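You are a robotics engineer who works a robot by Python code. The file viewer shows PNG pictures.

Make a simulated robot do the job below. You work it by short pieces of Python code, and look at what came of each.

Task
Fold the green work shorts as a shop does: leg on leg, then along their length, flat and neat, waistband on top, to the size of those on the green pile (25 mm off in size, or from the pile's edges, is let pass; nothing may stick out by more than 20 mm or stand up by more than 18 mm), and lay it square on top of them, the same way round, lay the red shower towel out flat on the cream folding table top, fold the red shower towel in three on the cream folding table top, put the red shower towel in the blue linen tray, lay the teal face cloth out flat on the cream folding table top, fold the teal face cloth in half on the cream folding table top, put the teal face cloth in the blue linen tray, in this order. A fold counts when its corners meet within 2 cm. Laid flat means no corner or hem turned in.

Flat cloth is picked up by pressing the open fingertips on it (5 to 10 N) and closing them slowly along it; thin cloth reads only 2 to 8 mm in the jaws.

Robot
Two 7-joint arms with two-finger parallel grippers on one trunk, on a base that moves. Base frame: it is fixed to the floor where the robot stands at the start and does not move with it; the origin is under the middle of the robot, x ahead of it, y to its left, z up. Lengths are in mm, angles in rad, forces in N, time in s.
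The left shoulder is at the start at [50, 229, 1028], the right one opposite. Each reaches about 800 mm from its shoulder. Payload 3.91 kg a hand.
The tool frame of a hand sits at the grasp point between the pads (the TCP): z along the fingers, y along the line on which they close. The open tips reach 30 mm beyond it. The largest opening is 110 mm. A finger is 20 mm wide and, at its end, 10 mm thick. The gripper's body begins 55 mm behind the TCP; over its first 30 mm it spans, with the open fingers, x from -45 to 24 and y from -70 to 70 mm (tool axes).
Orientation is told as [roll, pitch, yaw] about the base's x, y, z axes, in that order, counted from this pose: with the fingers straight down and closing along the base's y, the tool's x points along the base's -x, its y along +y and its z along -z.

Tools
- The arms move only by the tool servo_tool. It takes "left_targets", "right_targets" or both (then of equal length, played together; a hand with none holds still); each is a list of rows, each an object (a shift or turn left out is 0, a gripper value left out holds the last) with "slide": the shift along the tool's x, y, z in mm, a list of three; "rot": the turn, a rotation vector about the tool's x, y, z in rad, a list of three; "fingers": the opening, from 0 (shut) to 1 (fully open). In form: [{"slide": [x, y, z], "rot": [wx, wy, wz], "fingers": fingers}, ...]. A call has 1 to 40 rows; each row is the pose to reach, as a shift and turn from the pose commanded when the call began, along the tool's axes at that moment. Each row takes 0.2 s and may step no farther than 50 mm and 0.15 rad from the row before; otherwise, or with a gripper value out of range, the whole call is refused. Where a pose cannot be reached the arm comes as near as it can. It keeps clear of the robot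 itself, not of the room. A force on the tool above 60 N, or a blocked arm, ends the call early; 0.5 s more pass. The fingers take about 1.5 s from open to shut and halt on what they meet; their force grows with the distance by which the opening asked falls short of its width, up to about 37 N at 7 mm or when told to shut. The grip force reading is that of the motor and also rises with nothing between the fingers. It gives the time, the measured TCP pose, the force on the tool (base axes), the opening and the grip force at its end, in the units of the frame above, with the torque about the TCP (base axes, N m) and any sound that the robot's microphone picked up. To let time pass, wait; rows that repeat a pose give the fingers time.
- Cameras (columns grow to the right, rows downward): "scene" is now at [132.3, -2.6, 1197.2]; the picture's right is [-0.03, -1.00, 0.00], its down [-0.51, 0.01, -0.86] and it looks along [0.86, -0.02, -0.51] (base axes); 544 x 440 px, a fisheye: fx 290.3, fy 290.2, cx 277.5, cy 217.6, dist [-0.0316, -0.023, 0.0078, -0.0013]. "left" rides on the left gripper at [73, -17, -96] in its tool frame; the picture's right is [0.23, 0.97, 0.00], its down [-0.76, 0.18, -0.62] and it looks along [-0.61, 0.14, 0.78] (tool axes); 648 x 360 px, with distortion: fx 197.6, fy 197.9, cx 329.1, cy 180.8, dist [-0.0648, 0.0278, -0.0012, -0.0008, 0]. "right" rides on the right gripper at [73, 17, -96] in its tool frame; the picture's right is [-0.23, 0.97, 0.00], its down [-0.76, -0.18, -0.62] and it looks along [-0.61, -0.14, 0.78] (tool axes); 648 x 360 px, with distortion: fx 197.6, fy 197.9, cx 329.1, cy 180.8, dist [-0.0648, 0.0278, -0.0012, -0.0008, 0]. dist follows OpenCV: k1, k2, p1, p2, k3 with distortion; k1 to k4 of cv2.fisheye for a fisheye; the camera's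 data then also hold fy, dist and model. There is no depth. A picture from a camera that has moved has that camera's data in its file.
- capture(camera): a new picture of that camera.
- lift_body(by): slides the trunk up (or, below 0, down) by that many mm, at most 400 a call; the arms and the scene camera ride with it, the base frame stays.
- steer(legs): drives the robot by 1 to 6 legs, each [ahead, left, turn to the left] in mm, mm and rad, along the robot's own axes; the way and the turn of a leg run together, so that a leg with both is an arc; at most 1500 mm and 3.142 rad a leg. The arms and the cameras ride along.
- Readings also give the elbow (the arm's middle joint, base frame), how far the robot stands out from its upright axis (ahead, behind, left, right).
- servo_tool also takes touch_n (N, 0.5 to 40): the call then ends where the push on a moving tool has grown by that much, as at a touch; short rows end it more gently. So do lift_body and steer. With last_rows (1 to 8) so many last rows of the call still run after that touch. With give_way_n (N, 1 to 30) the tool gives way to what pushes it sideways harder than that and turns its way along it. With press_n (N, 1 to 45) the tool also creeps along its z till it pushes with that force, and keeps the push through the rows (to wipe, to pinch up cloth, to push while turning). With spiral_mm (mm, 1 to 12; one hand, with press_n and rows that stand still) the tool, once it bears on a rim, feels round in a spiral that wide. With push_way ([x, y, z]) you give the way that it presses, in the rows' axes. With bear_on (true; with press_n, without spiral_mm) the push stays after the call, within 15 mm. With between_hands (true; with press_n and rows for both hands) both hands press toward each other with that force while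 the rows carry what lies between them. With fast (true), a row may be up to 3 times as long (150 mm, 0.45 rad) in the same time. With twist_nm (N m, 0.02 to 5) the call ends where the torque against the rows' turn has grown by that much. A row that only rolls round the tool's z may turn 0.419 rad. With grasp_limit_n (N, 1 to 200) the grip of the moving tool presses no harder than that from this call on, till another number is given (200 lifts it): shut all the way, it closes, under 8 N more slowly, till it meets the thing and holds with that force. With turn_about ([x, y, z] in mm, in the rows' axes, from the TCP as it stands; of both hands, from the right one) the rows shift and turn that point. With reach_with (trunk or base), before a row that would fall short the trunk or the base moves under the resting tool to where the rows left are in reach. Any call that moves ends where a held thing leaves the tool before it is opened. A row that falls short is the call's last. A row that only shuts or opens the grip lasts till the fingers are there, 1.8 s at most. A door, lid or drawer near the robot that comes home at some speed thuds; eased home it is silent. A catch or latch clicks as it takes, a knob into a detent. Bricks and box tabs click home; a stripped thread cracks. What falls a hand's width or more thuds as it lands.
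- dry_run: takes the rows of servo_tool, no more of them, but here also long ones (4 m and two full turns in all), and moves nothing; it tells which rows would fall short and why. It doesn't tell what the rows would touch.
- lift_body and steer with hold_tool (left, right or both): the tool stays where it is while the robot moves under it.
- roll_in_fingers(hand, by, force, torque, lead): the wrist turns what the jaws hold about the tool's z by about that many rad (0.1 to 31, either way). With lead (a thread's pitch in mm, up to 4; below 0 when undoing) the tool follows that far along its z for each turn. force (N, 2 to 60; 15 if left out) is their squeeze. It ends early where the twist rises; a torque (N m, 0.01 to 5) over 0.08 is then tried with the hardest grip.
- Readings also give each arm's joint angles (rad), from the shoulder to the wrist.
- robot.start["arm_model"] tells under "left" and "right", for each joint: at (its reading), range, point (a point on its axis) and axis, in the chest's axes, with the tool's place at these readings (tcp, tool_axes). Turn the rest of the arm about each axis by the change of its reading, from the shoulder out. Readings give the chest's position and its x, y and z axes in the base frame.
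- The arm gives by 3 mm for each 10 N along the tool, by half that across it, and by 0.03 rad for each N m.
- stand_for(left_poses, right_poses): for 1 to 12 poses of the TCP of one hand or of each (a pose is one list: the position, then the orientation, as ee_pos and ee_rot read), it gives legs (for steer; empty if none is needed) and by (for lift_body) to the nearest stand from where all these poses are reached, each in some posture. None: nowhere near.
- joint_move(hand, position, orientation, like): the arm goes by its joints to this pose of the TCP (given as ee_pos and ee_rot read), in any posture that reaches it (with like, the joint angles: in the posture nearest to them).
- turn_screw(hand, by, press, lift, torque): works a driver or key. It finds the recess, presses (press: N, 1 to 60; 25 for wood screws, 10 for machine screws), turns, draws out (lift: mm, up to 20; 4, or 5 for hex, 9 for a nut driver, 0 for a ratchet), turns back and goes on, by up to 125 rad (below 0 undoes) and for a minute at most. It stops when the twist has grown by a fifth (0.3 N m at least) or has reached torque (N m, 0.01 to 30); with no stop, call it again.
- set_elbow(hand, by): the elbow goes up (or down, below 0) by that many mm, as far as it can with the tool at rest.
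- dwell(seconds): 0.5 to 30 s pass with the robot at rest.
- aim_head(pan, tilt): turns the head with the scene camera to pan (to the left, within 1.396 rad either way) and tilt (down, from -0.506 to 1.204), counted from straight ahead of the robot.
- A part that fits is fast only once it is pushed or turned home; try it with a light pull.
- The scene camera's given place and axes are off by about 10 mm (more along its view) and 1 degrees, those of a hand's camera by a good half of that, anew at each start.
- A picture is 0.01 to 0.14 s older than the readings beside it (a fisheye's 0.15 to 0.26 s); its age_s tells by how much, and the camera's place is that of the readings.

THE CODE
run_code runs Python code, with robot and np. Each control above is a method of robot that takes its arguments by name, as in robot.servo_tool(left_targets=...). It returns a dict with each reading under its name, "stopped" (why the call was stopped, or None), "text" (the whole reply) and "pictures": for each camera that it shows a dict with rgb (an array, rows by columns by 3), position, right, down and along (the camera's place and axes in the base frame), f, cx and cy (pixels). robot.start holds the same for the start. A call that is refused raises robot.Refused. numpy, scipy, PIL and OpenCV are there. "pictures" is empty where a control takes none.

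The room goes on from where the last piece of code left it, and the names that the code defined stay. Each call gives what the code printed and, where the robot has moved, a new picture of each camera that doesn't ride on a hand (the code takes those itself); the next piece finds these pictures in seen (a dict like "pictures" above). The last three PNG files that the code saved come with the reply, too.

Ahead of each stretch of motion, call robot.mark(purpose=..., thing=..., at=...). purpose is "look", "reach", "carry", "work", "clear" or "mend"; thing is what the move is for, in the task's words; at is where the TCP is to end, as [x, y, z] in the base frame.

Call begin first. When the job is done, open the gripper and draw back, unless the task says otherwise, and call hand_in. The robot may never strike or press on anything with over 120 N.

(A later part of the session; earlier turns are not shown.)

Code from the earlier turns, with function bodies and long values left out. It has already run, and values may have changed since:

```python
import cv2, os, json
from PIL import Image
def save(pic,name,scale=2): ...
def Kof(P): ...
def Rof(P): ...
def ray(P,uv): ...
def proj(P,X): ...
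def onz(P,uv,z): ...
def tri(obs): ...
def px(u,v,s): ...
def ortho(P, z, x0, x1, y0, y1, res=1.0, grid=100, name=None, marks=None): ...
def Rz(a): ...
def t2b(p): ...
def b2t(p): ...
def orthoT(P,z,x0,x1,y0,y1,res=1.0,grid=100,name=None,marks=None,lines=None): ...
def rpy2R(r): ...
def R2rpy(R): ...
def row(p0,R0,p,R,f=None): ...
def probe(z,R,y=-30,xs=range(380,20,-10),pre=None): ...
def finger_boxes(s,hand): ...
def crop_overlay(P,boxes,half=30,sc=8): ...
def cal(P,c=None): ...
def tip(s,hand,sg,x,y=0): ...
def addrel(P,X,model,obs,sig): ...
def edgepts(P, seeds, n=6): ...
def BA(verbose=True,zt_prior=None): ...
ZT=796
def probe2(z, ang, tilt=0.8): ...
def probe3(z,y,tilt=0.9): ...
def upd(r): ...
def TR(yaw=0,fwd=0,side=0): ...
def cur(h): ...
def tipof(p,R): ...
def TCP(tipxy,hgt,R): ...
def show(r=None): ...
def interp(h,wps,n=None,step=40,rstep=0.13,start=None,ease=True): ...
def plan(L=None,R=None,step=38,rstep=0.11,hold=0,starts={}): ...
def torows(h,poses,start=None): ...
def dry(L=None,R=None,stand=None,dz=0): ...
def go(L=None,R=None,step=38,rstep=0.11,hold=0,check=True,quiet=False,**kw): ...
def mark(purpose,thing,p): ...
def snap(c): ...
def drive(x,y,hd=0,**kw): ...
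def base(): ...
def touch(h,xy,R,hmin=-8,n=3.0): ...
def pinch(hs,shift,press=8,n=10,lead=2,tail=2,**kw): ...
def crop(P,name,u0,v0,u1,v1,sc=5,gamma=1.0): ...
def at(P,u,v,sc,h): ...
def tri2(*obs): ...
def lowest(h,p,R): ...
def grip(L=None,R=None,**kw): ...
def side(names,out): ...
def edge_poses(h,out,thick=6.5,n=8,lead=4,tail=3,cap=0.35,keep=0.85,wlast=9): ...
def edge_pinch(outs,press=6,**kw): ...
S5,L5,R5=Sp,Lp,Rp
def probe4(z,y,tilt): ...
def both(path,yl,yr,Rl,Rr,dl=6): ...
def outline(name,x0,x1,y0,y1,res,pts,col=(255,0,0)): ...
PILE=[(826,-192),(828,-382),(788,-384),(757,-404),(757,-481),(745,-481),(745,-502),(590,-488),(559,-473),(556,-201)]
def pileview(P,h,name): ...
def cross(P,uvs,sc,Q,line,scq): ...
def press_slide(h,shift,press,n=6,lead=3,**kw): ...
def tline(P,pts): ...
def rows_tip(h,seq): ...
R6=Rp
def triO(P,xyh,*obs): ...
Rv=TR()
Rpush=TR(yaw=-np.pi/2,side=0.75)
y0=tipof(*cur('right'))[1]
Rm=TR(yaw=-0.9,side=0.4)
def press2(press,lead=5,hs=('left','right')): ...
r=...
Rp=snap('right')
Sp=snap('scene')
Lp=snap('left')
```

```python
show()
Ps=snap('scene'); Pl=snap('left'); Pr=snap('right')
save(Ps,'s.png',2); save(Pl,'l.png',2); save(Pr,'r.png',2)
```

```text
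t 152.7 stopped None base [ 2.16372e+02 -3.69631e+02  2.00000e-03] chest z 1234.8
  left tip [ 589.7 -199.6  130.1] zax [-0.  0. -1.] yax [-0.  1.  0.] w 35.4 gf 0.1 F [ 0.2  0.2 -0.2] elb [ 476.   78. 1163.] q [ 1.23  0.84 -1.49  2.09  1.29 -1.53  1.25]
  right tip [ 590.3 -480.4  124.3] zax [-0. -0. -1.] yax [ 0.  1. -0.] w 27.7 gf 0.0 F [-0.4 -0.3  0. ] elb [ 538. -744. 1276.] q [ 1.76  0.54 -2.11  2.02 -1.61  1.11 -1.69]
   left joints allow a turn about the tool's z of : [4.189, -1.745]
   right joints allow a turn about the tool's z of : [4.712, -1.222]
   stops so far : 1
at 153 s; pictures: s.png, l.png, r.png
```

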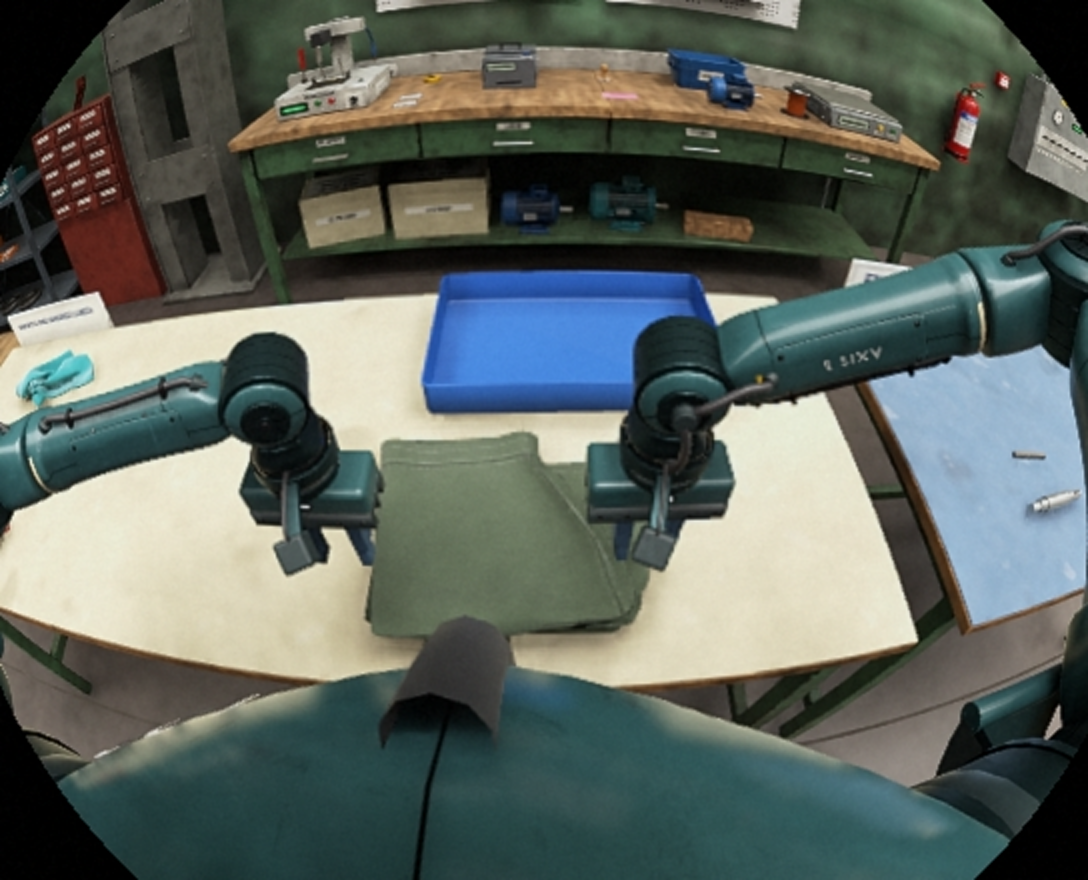

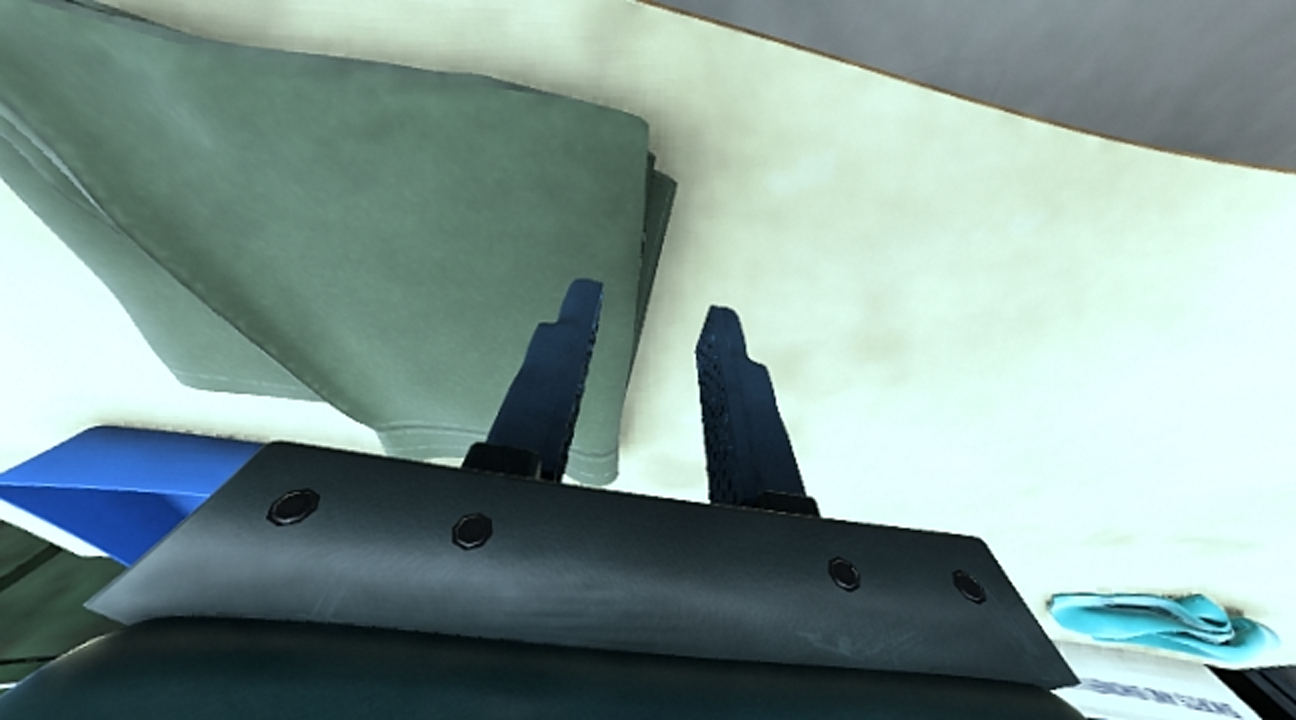

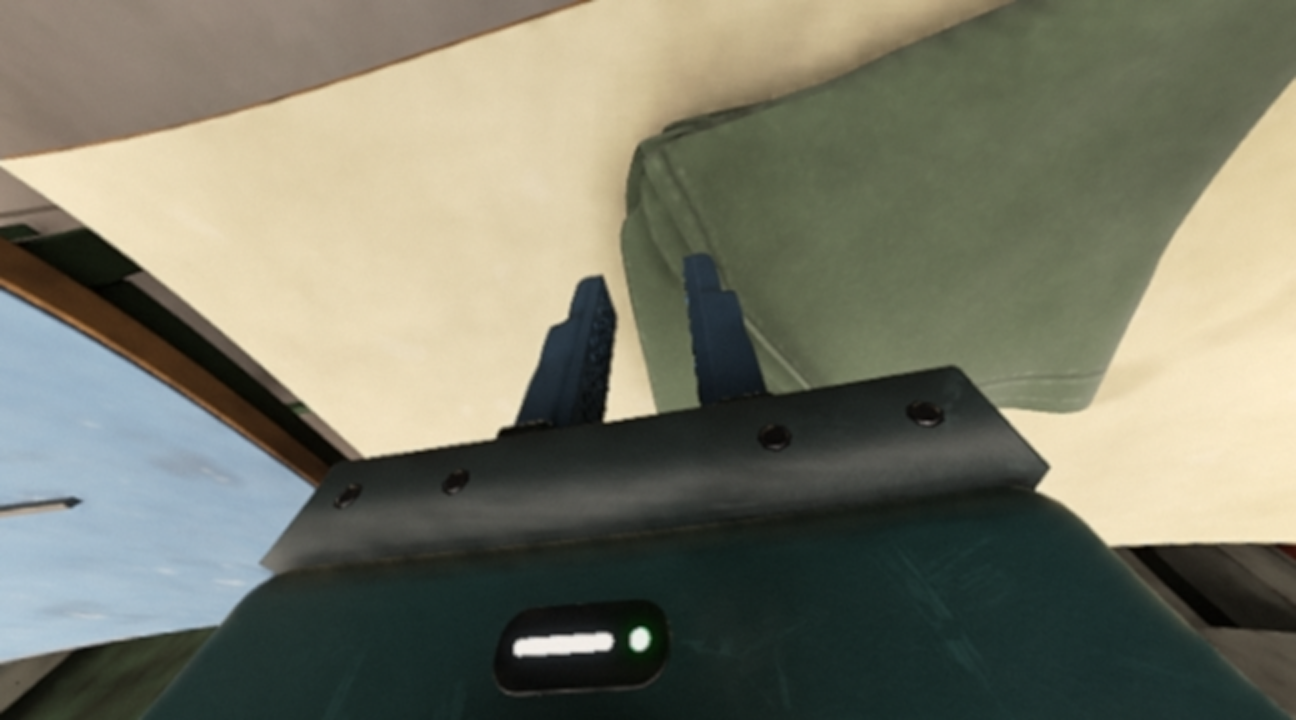

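```python
crop(Ps,'s.png',170,200,340,330,7,0.8)
crop(Pl,'l.png',0,0,360,260,4,0.9)
crop(Pr,'r.png',290,0,648,220,4,0.8)
print(tri2((Ps,384,441,2),(Pl,613,482,2),(Pr,1090,408,2)))
print(tri2((Ps,372,634,2),(Pl,648,120,2)))
```

```text
(array([ 793.8, -188.5,   55.7]), [2.1, 2.8, 1.2])
(array([ 541.1, -211.7,   44.2]), [1.6, 1.6])
at 153 s; pictures: s.png, l.png, r.png
```

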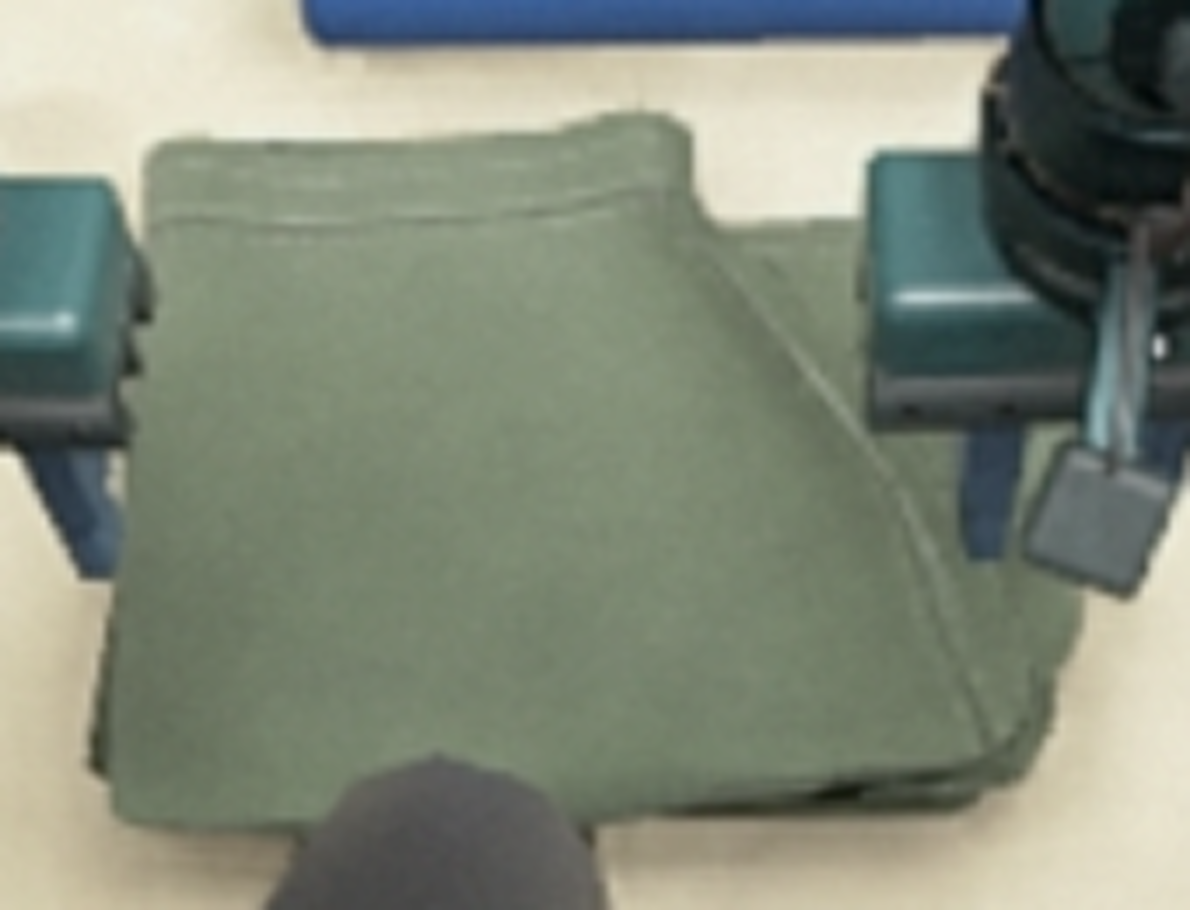

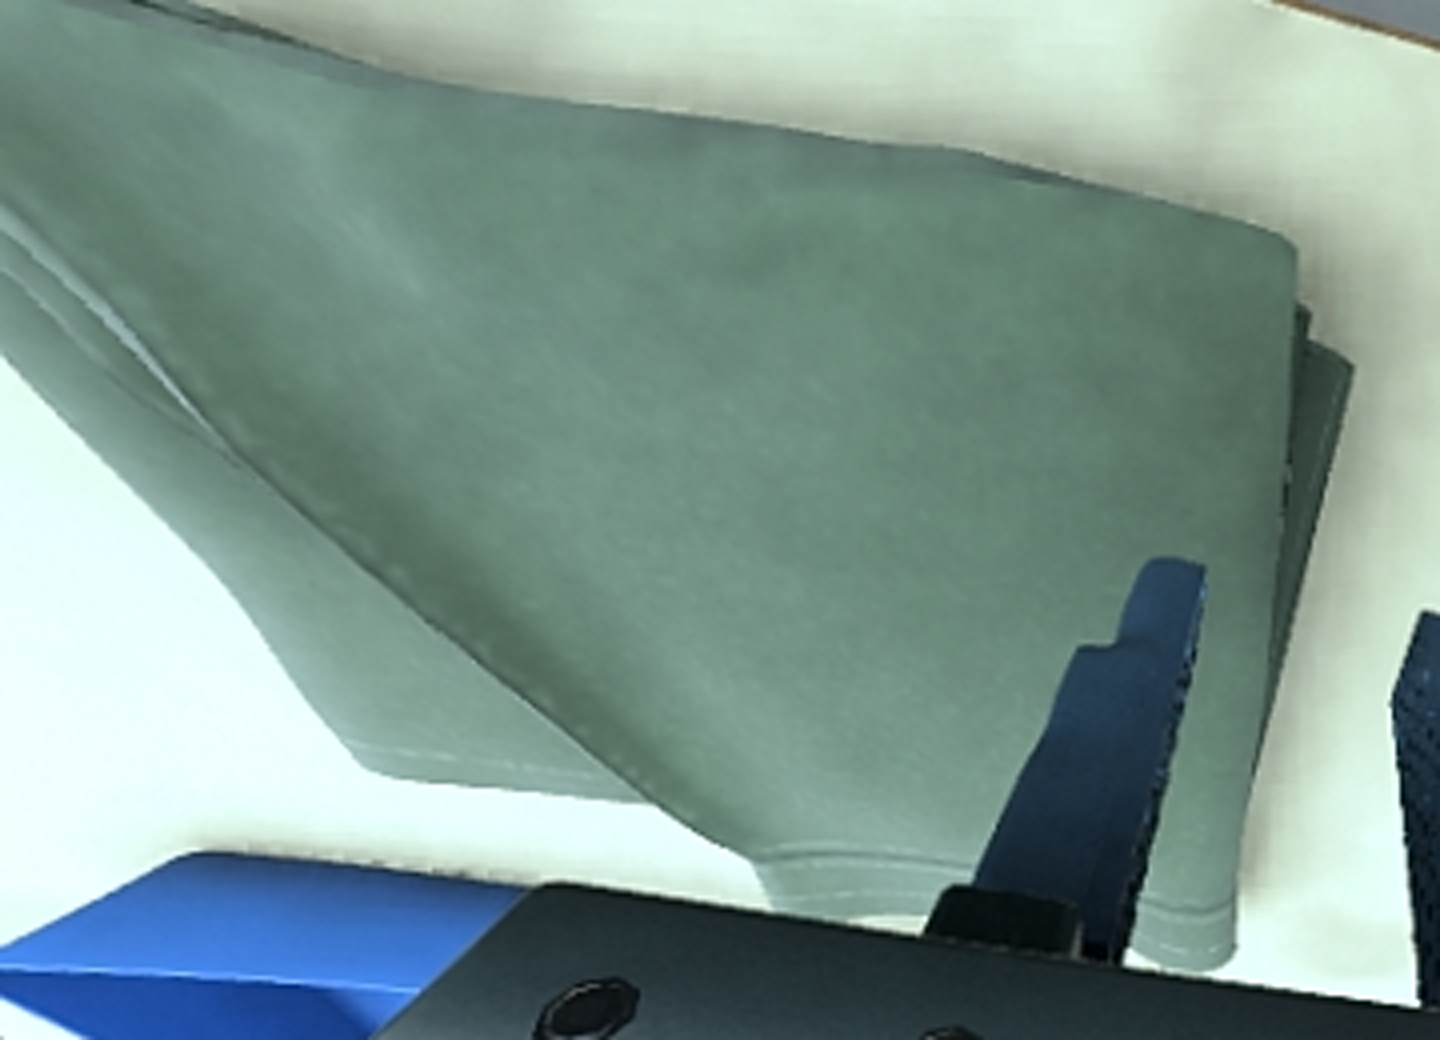

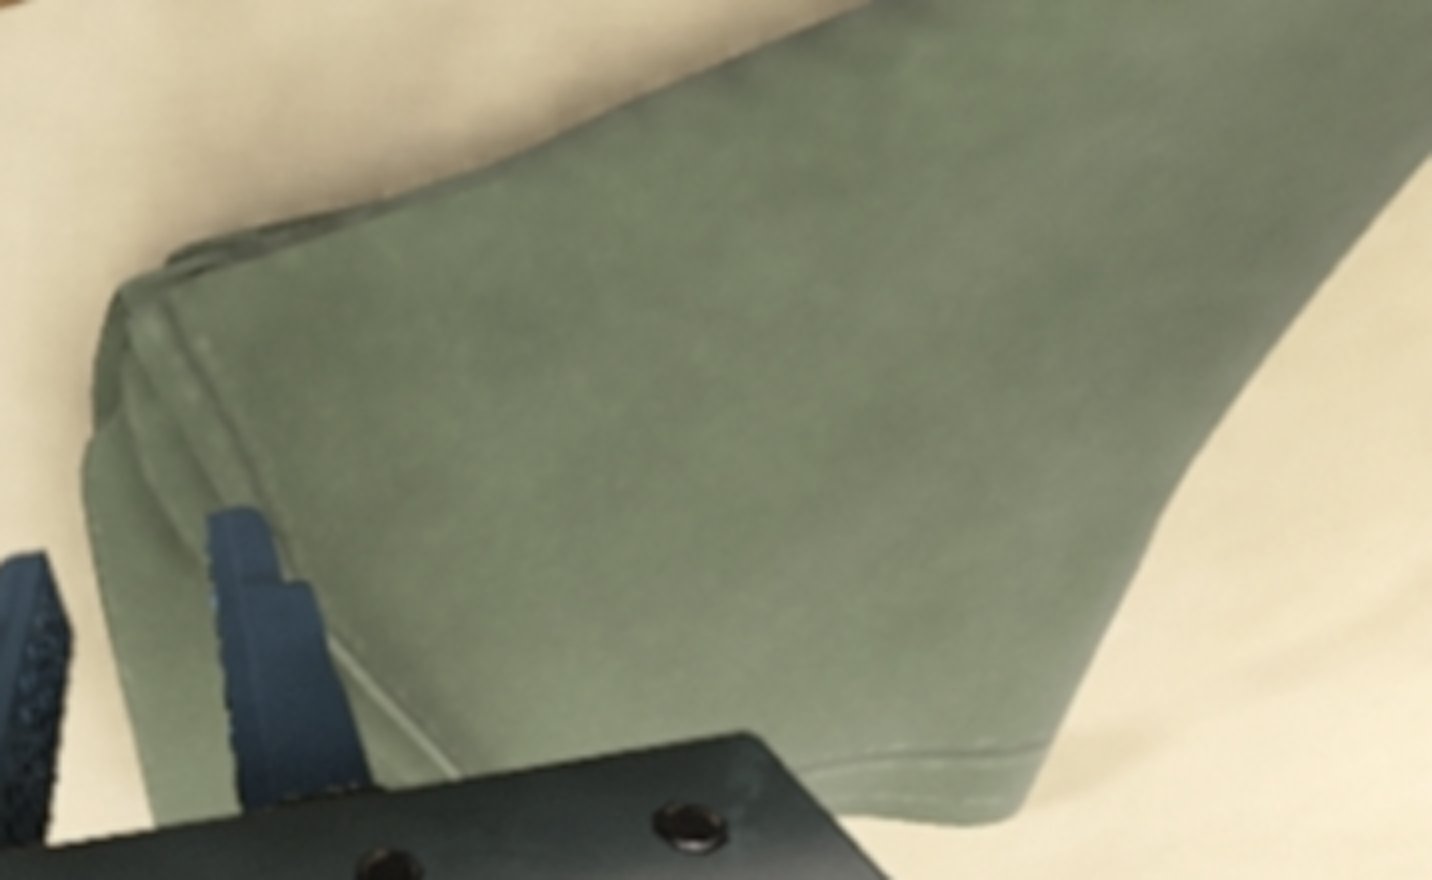

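```python
def edges_at(P,h,x0=500,x1=900,y0=-560,y1=-130,res=0.5):
    orthoT(cal(P),ZT+h,x0,x1,y0,y1,res,grid=50,name='t.png');im=np.array(Image.open('t.png').convert('RGB'));os.remove('t.png');return im
for P,n in((Ps,'s.png'),(Pl,'l.png'),(Pr,'r.png')): pileview(P,45,n)
print(PILE)
print([b2t(cal(P)['position'])-[0,0,ZT] for P in (Ps,Pl,Pr)])
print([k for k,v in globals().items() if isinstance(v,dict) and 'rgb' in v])
```

```text
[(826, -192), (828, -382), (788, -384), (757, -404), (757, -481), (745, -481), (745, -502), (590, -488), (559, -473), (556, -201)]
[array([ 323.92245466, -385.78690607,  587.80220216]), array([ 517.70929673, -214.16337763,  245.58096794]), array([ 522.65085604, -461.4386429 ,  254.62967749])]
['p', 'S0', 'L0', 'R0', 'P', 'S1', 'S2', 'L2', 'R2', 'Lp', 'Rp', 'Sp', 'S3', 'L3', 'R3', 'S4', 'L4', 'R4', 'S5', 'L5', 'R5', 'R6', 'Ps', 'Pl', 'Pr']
at 153 s; pictures: s.png, l.png, r.png
```

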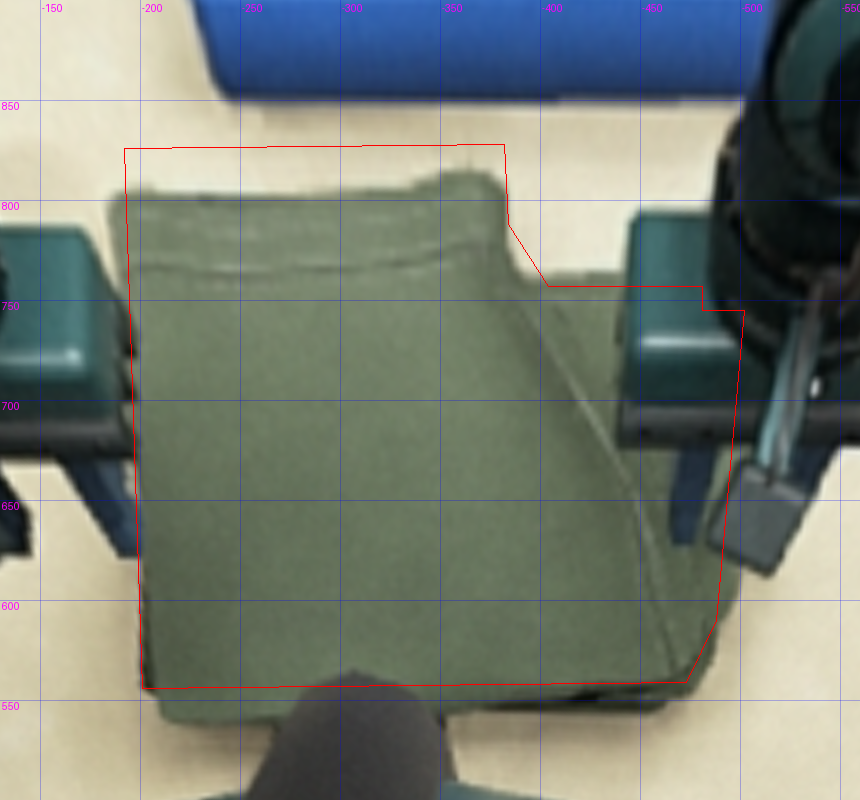

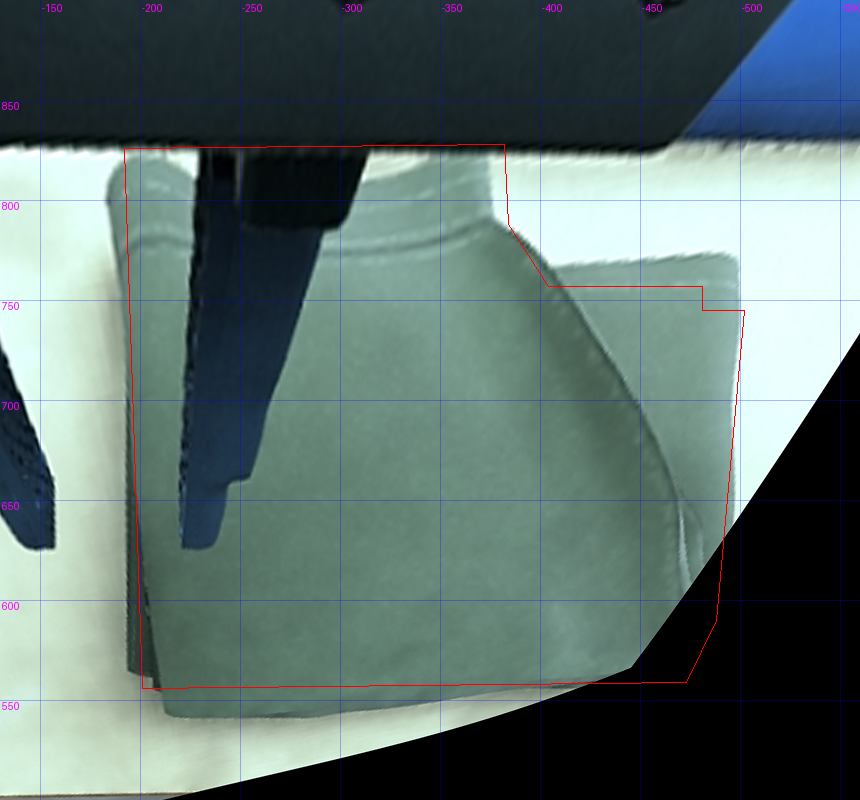

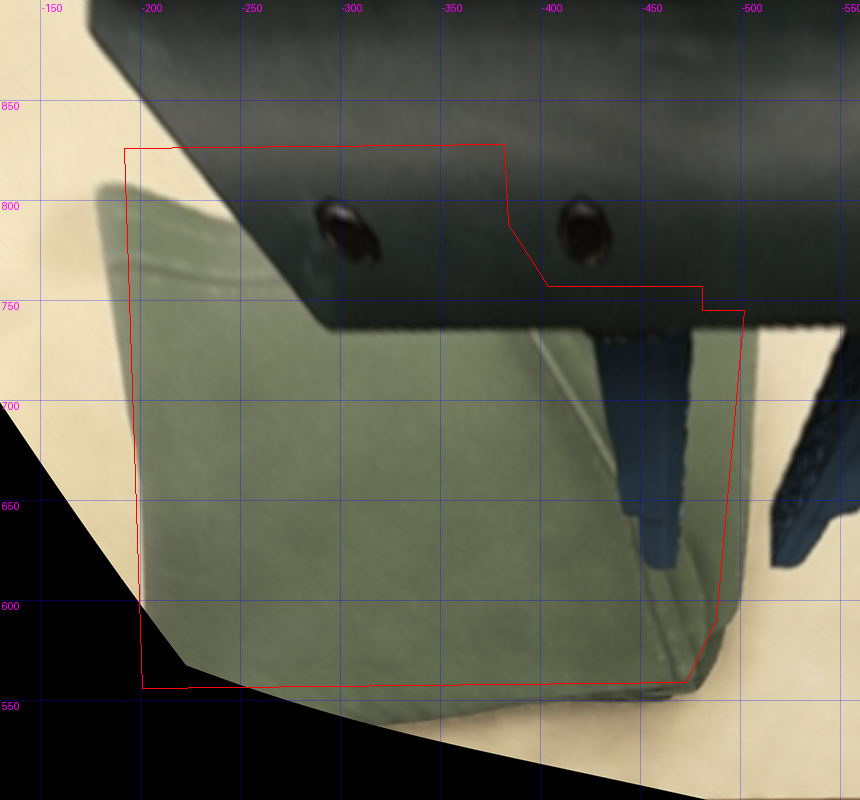

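```python
def S(P,u0,v0,sc,u,v): return (P,(u0*sc+u),(v0*sc+v),sc)
print('pile corner',tri2(S(Ps,170,200,7,90,770),S(Pl,0,0,4,1355,368)))
print('packet corner',tri2(S(Ps,170,200,7,112,818),S(Pl,0,0,4,1297,243)))
print('seam left end',tri2(S(Ps,170,200,7,147,217),S(Pl,0,0,4,1236,908),S(Pr,290,0,4,1047,743)))
print('seam right end',tri2(S(Ps,170,200,7,690,188),S(Pl,0,0,4,750,860)))
print('fold right corner',tri2(S(Ps,170,200,7,1005,755),S(Pr,290,0,4,128,287)))
print('lower pair right corner',tri2(S(Ps,170,200,7,975,802),S(Pr,290,0,4,178,250)))
for k in ['S0','S1','S2','S3','S4','S5','Sp','L2','R2','L3','R3','L4','R4','L5','R5','R6']:
    P=globals()[k]
    try: print(k,(b2t(cal(P)['position'])-[0,0,ZT]).round(0))
    except Exception as e: print(k,e)
crop(Pl,'l.png',290,40,360,200,7,0.6);crop(Ps,'s.png',170,270,230,330,14,0.6);crop(Pr,'r.png',300,40,400,140,10,0.6)
```

```text
pile corner (array([ 574.3, -188.2,    3.1]), [1.2, 1.2])
packet corner (array([ 541.4, -211.6,   45.1]), [1.6, 1.6])
seam left end (array([ 762.9, -189.6,   50.6]), [1.7, 2.8, 2.6])
seam right end (array([ 788.7, -379.8,   40.6]), [5.4, 5.4])
fold right corner (array([ 553.7, -471.7,   60.4]), [2.9, 2.9])
lower pair right corner (array([ 551.4, -462.6,   33.9]), [0.4, 0.4])
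S0 [117.  30. 408.]
S1 [ 97.  -4. 370.]
S2 [456. 269. 382.]
S3 [458. -18. 381.]
S4 [458. -19. 381.]
S5 [458. -18. 585.]
Sp [ 324. -386.  588.]
L2 [716. 457. 357.]
R2 [613. 184. 367.]
L3 [938.  31. 133.]
R3 [565.  27. 295.]
L4 [837.  47. 219.]
R4 [ 632. -122.  260.]
L5 [765. 198. 401.]
R5 [ 769. -121.  409.]
R6 [ 572. -543.  250.]
at 153 s; pictures: l.png, s.png, r.png
```

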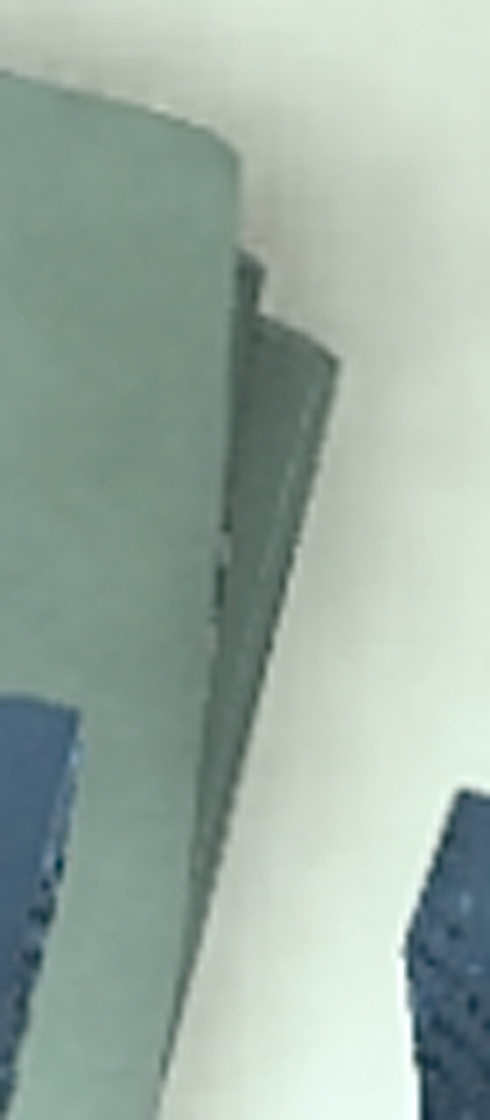

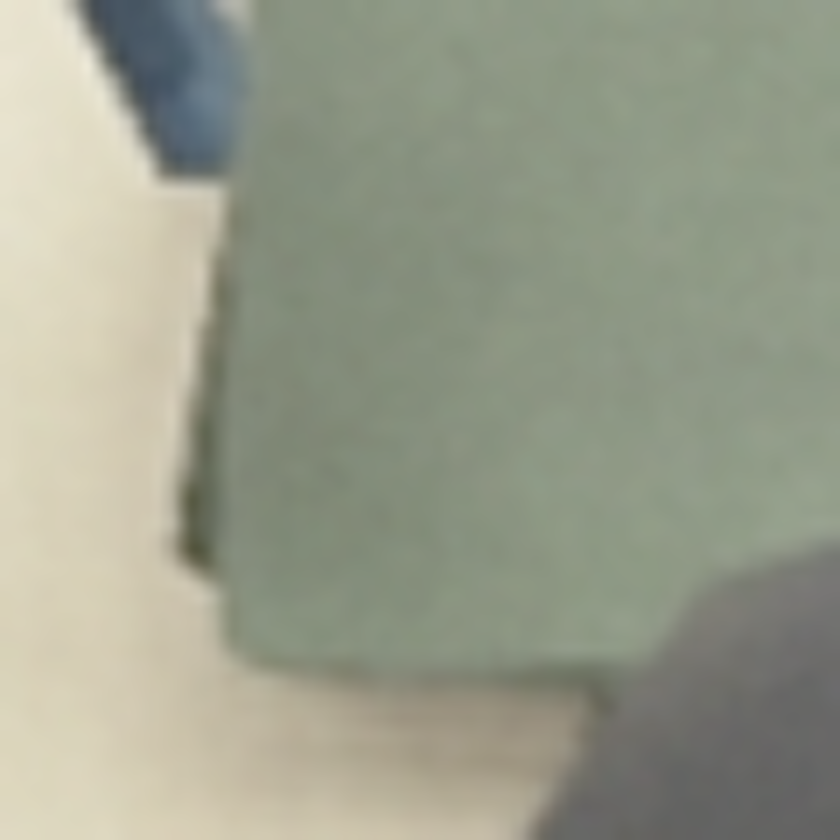

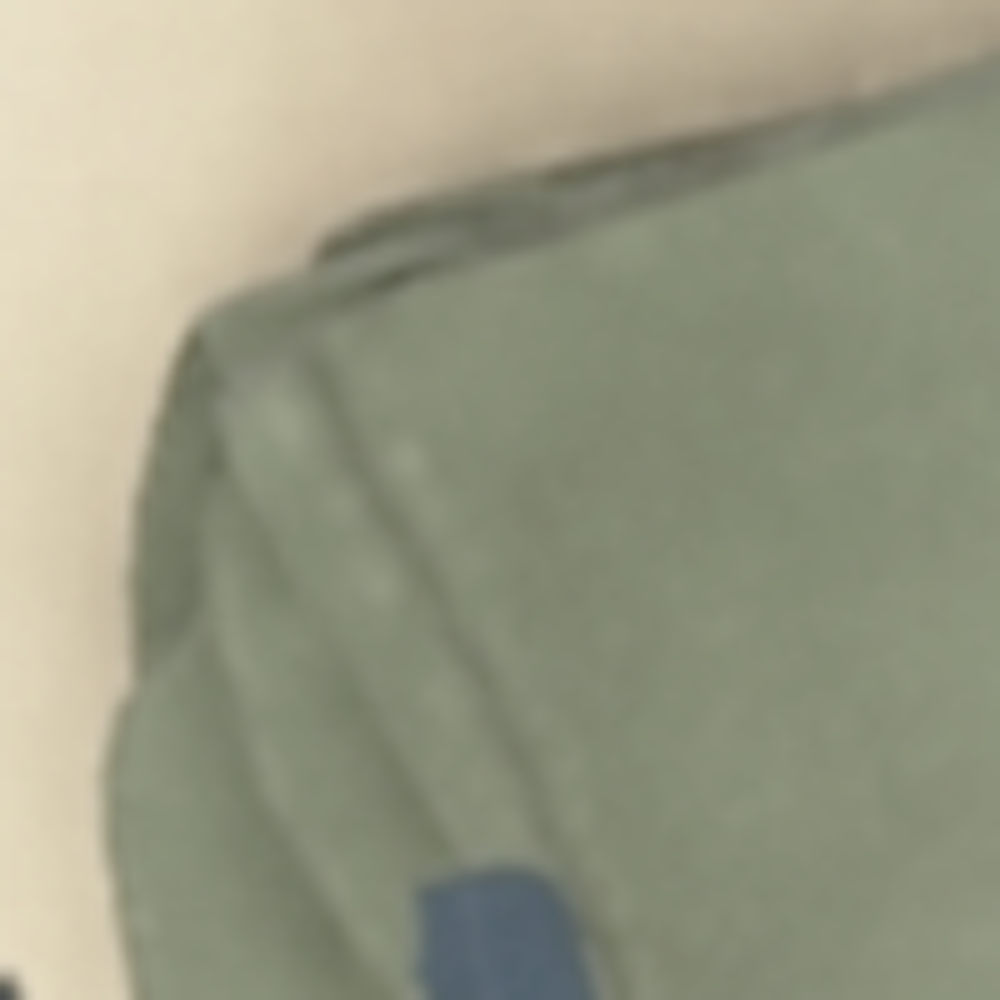

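```python
pileview(S5,30,'s.png');pileview(R5,30,'l.png');pileview(R6,30,'r.png')
```

```text
at 153 s; pictures: s.png, l.png, r.png
```

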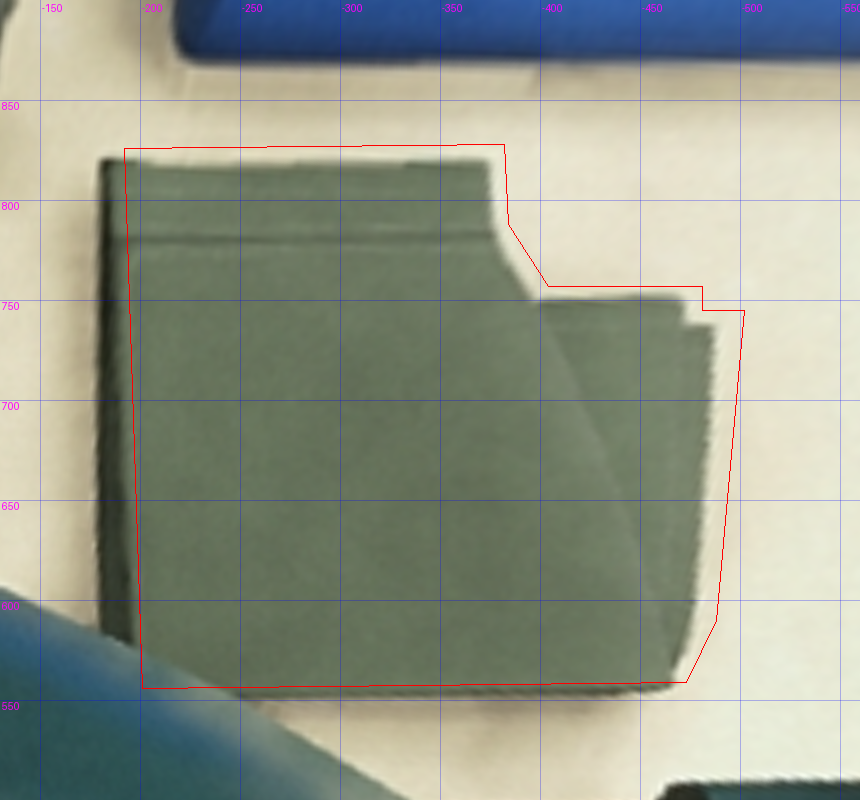

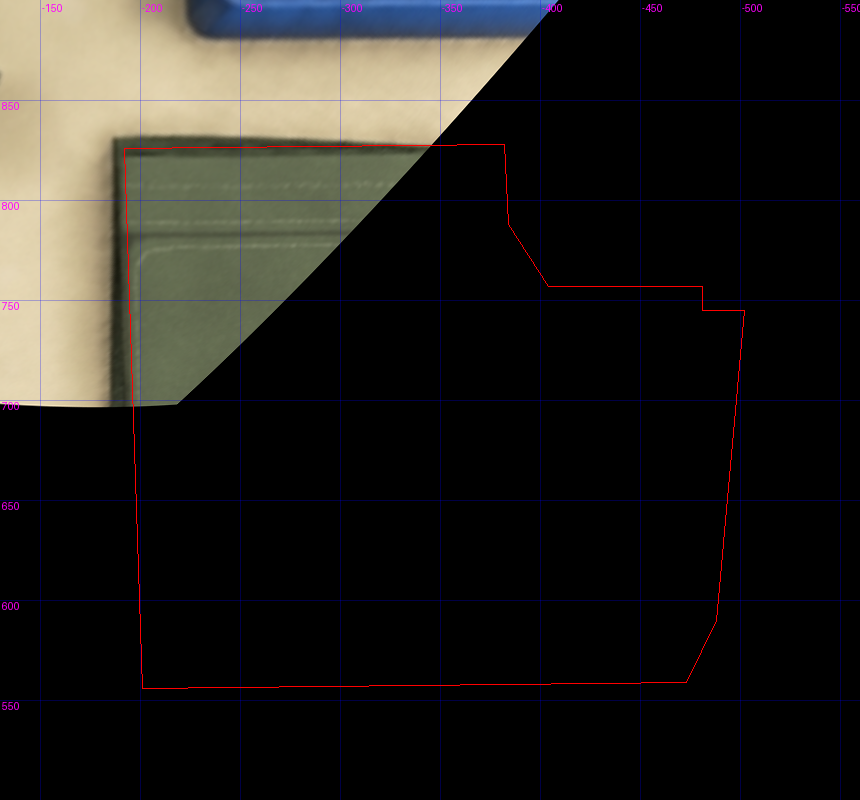

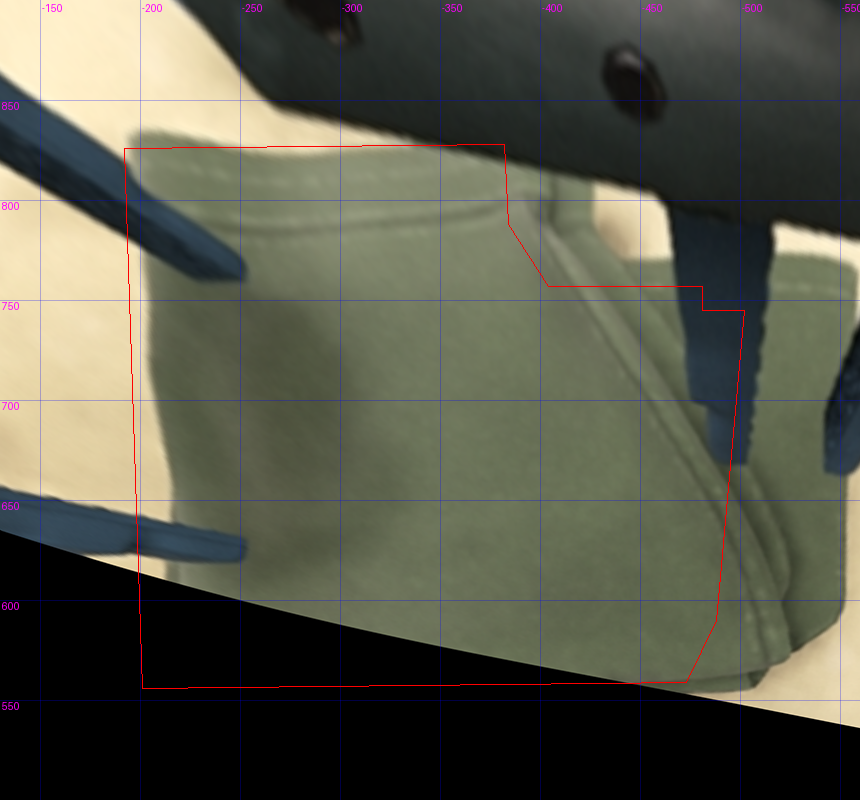

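```python
Rs_=TR(yaw=-1.2)
mark('work','green work shorts',TCP((622,-440),44,Rs_))
go(L=[(TCP((740,-213),95,Rv),Rv,0.2),(TCP((780,-215),64,Rv),Rv,0.2)],R=[(TCP((615,-445),92,Rs_),TR(yaw=-1.1),0.48),(TCP((622,-440),62,Rs_),Rs_,0.48)])
press2(14,lead=10);show()
Ps=snap('scene');Pl=snap('left');Pr=snap('right');save(Ps,'s.png',2);save(Pl,'l.png',2);save(Pr,'r.png',2)
```

```text
t 155.6 stopped None base [ 2.16280e+02 -3.69669e+02  2.00000e-03] chest z 1234.7
  left tip [ 779.7 -215.7   62.6] zax [-0.  0. -1.] yax [0. 1. 0.] w 22.4 gf 0.0 F [-0.   0.6 -0.2] elb [ 544.  -40. 1139.] q [ 1.23  0.4  -1.48  1.09  1.31 -1.39  0.7 ]
  right tip [ 621.5 -440.    61.3] zax [-0. -0. -1.] yax [ 0.93  0.37 -0.  ] w 53.3 gf 0.0 F [-0.3 -0.   0.2] elb [ 562. -690. 1232.] q [ 1.6   0.35 -2.12  1.75 -1.65  1.04 -0.53]
   left joints allow a turn about the tool's z of : [3.665, -2.269]
   right joints allow a turn about the tool's z of : [3.491, -2.443]
   stops so far : 1
t 157.8 stopped None base [ 2.14334e+02 -3.69945e+02  2.00000e-03] chest z 1234.7
  left tip [ 780.  -215.3   45.5] zax [ 0. -0. -1.] yax [ 0.  1. -0.] w 22.4 gf 0.0 F [-0.5  2.5 13.8] elb [ 543.  -45. 1129.] q [ 1.2   0.38 -1.48  1.05  1.3  -1.35  0.68]
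  right tip [ 621.1 -439.6   41.6] zax [ 0. -0. -1.] yax [0.93 0.37 0.  ] w 51.8 gf 0.0 F [-1.  -2.3 13.8] elb [ 564. -685. 1218.] q [ 1.55  0.34 -2.14  1.72 -1.68  1.01 -0.53]
   left_mean force : [-0.02, 1.76, 8.72]
   right_mean force : [-1.06, -0.81, 7.8]
   left joints allow a turn about the tool's z of : [3.665, -2.443]
   right joints allow a turn about the tool's z of : [3.665, -2.443]
   stops so far : 1
at 158 s; pictures: scene, s.png, l.png, r.png
```

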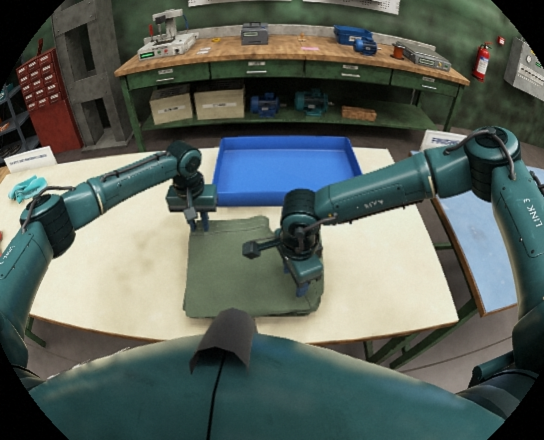

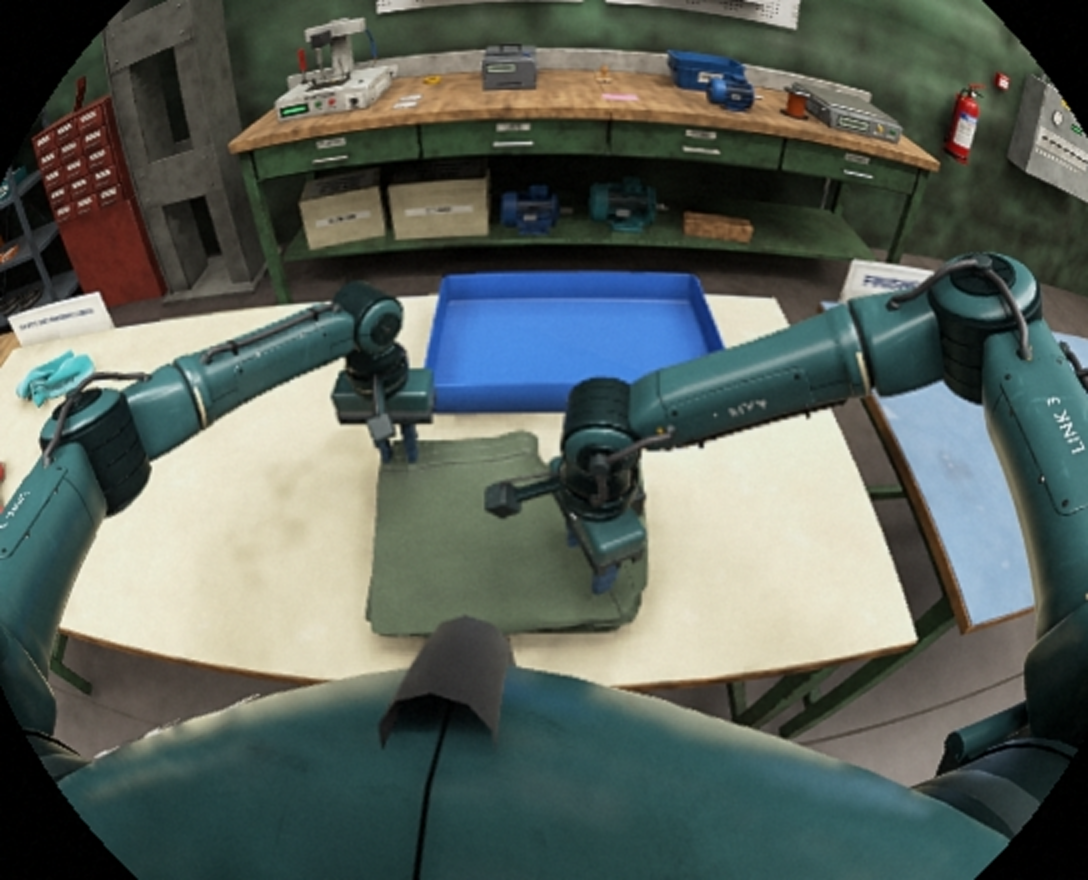

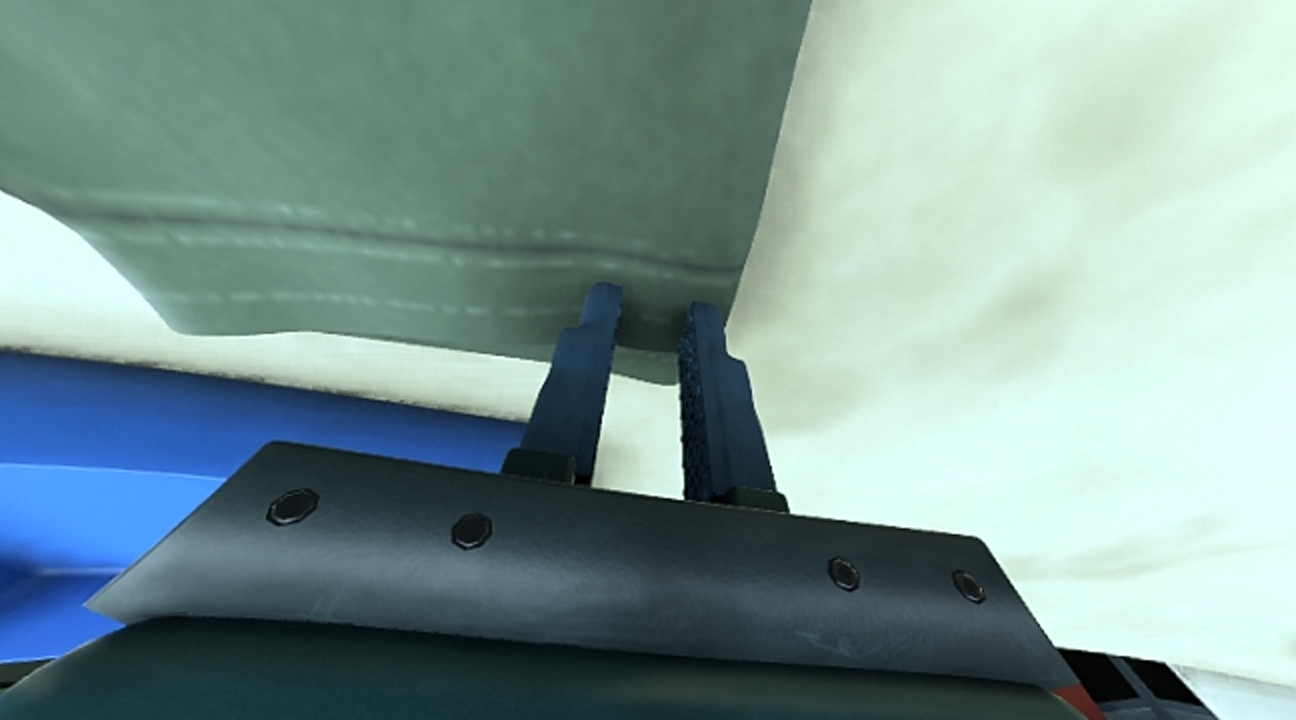

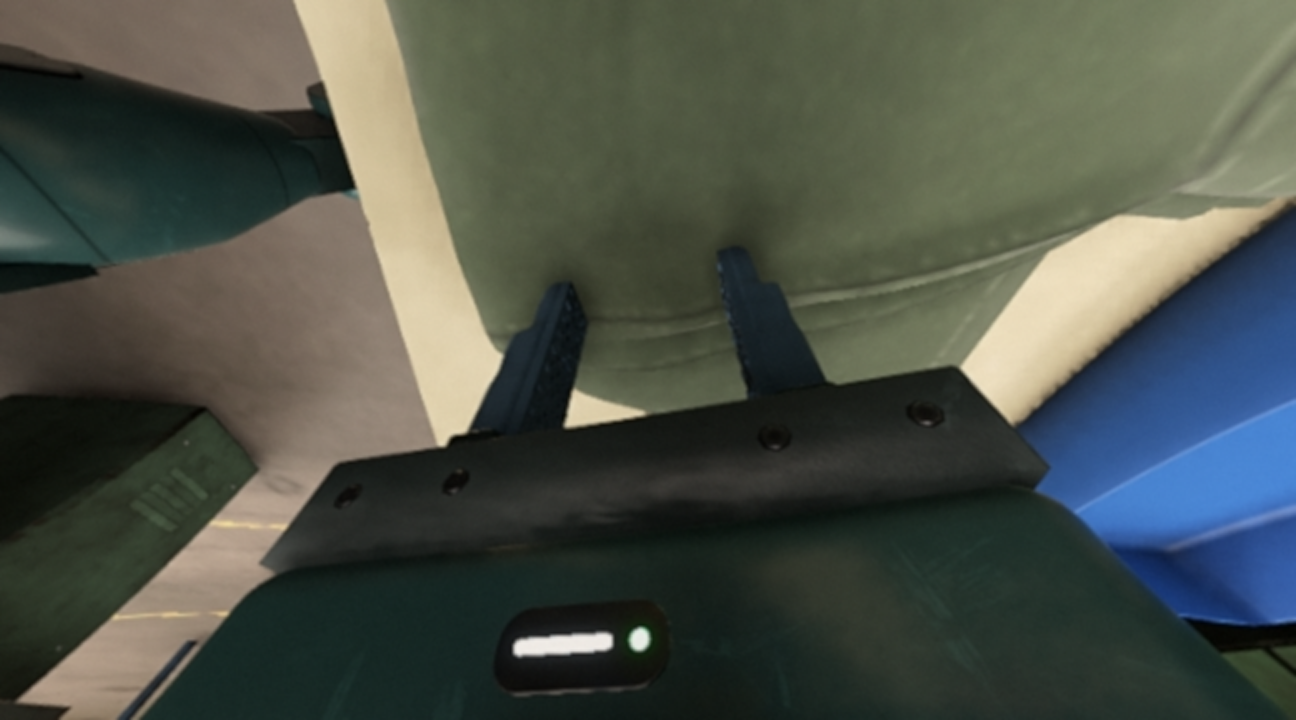

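```python
Rs2=TR(yaw=-1.1)
mark('work','green work shorts',TCP((755,-381),42,Rs2))
go(L=[(TCP((778,-216),80,Rv),Rv,0.2),(TCP((680,-270),105,Rv),Rv,0.45),(TCP((572,-338),88,Rv),Rv,0.62),(TCP((567,-342),68,Rv),Rv,0.62)],
   R=[(TCP((623,-439),74,Rs_),Rs_,0.48),(TCP((690,-412),95,Rs_),Rs_,0.5),(TCP((751,-383),82,Rs2),Rs2,0.53),(TCP((755,-381),61,Rs2),Rs2,0.53)])
press2(14,lead=11);show()
Ps=snap('scene');Pl=snap('left');Pr=snap('right');save(Ps,'s.png',2);save(Pl,'l.png',2);save(Pr,'r.png',2)
```

```text
t 160.1 stopped None base [ 2.16095e+02 -3.69747e+02  2.00000e-03] chest z 1234.4
  left tip [ 566.8 -342.3   61.5] zax [-0.  0. -1.] yax [0. 1. 0.] w 68.2 gf 0.1 F [ 0.3  0.2 -0.3] elb [ 531.  -46. 1103.] q [ 1.11  0.38 -1.59  1.87  1.11 -1.52  1.51]
  right tip [ 754.6 -381.7   54.6] zax [-0.01 -0.   -1.  ] yax [ 0.89  0.45 -0.01] w 58.3 gf 0.1 F [-0.2 -0.4 -0.2] elb [ 572. -589. 1186.] q [ 1.44  0.03 -1.97  0.95 -1.44  1.17 -1.12]
   left joints allow a turn about the tool's z of : [4.538, -1.92]
   right joints allow a turn about the tool's z of : [4.189, -1.745]
   stops so far : 1
t 162.4 stopped None base [ 2.14296e+02 -3.69853e+02  2.00000e-03] chest z 1234.6
  left tip [ 566.2 -342.6   47.3] zax [ 0.  0. -1.] yax [0. 1. 0.] w 68.2 gf 0.0 F [-0.4  1.5 13.4] elb [ 528.  -47. 1096.] q [ 1.09  0.37 -1.61  1.84  1.08 -1.49  1.5 ]
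  right tip [ 755.1 -381.7   39.3] zax [-0.01 -0.   -1.  ] yax [ 0.89  0.45 -0.01] w 58.2 gf 0.0 F [-0.6 -1.1 13.8] elb [ 570. -582. 1174.] q [ 1.4   0.   -1.97  0.89 -1.44  1.16 -1.15]
   left_mean force : [0.27, 1.23, 9.56]
   right_mean force : [-0.76, -0.41, 9.5]
   left joints allow a turn about the tool's z of : [4.538, -2.094]
   right joints allow a turn about the tool's z of : [4.189, -1.745]
   stops so far : 1
at 162 s; pictures: scene, s.png, l.png, r.png
```

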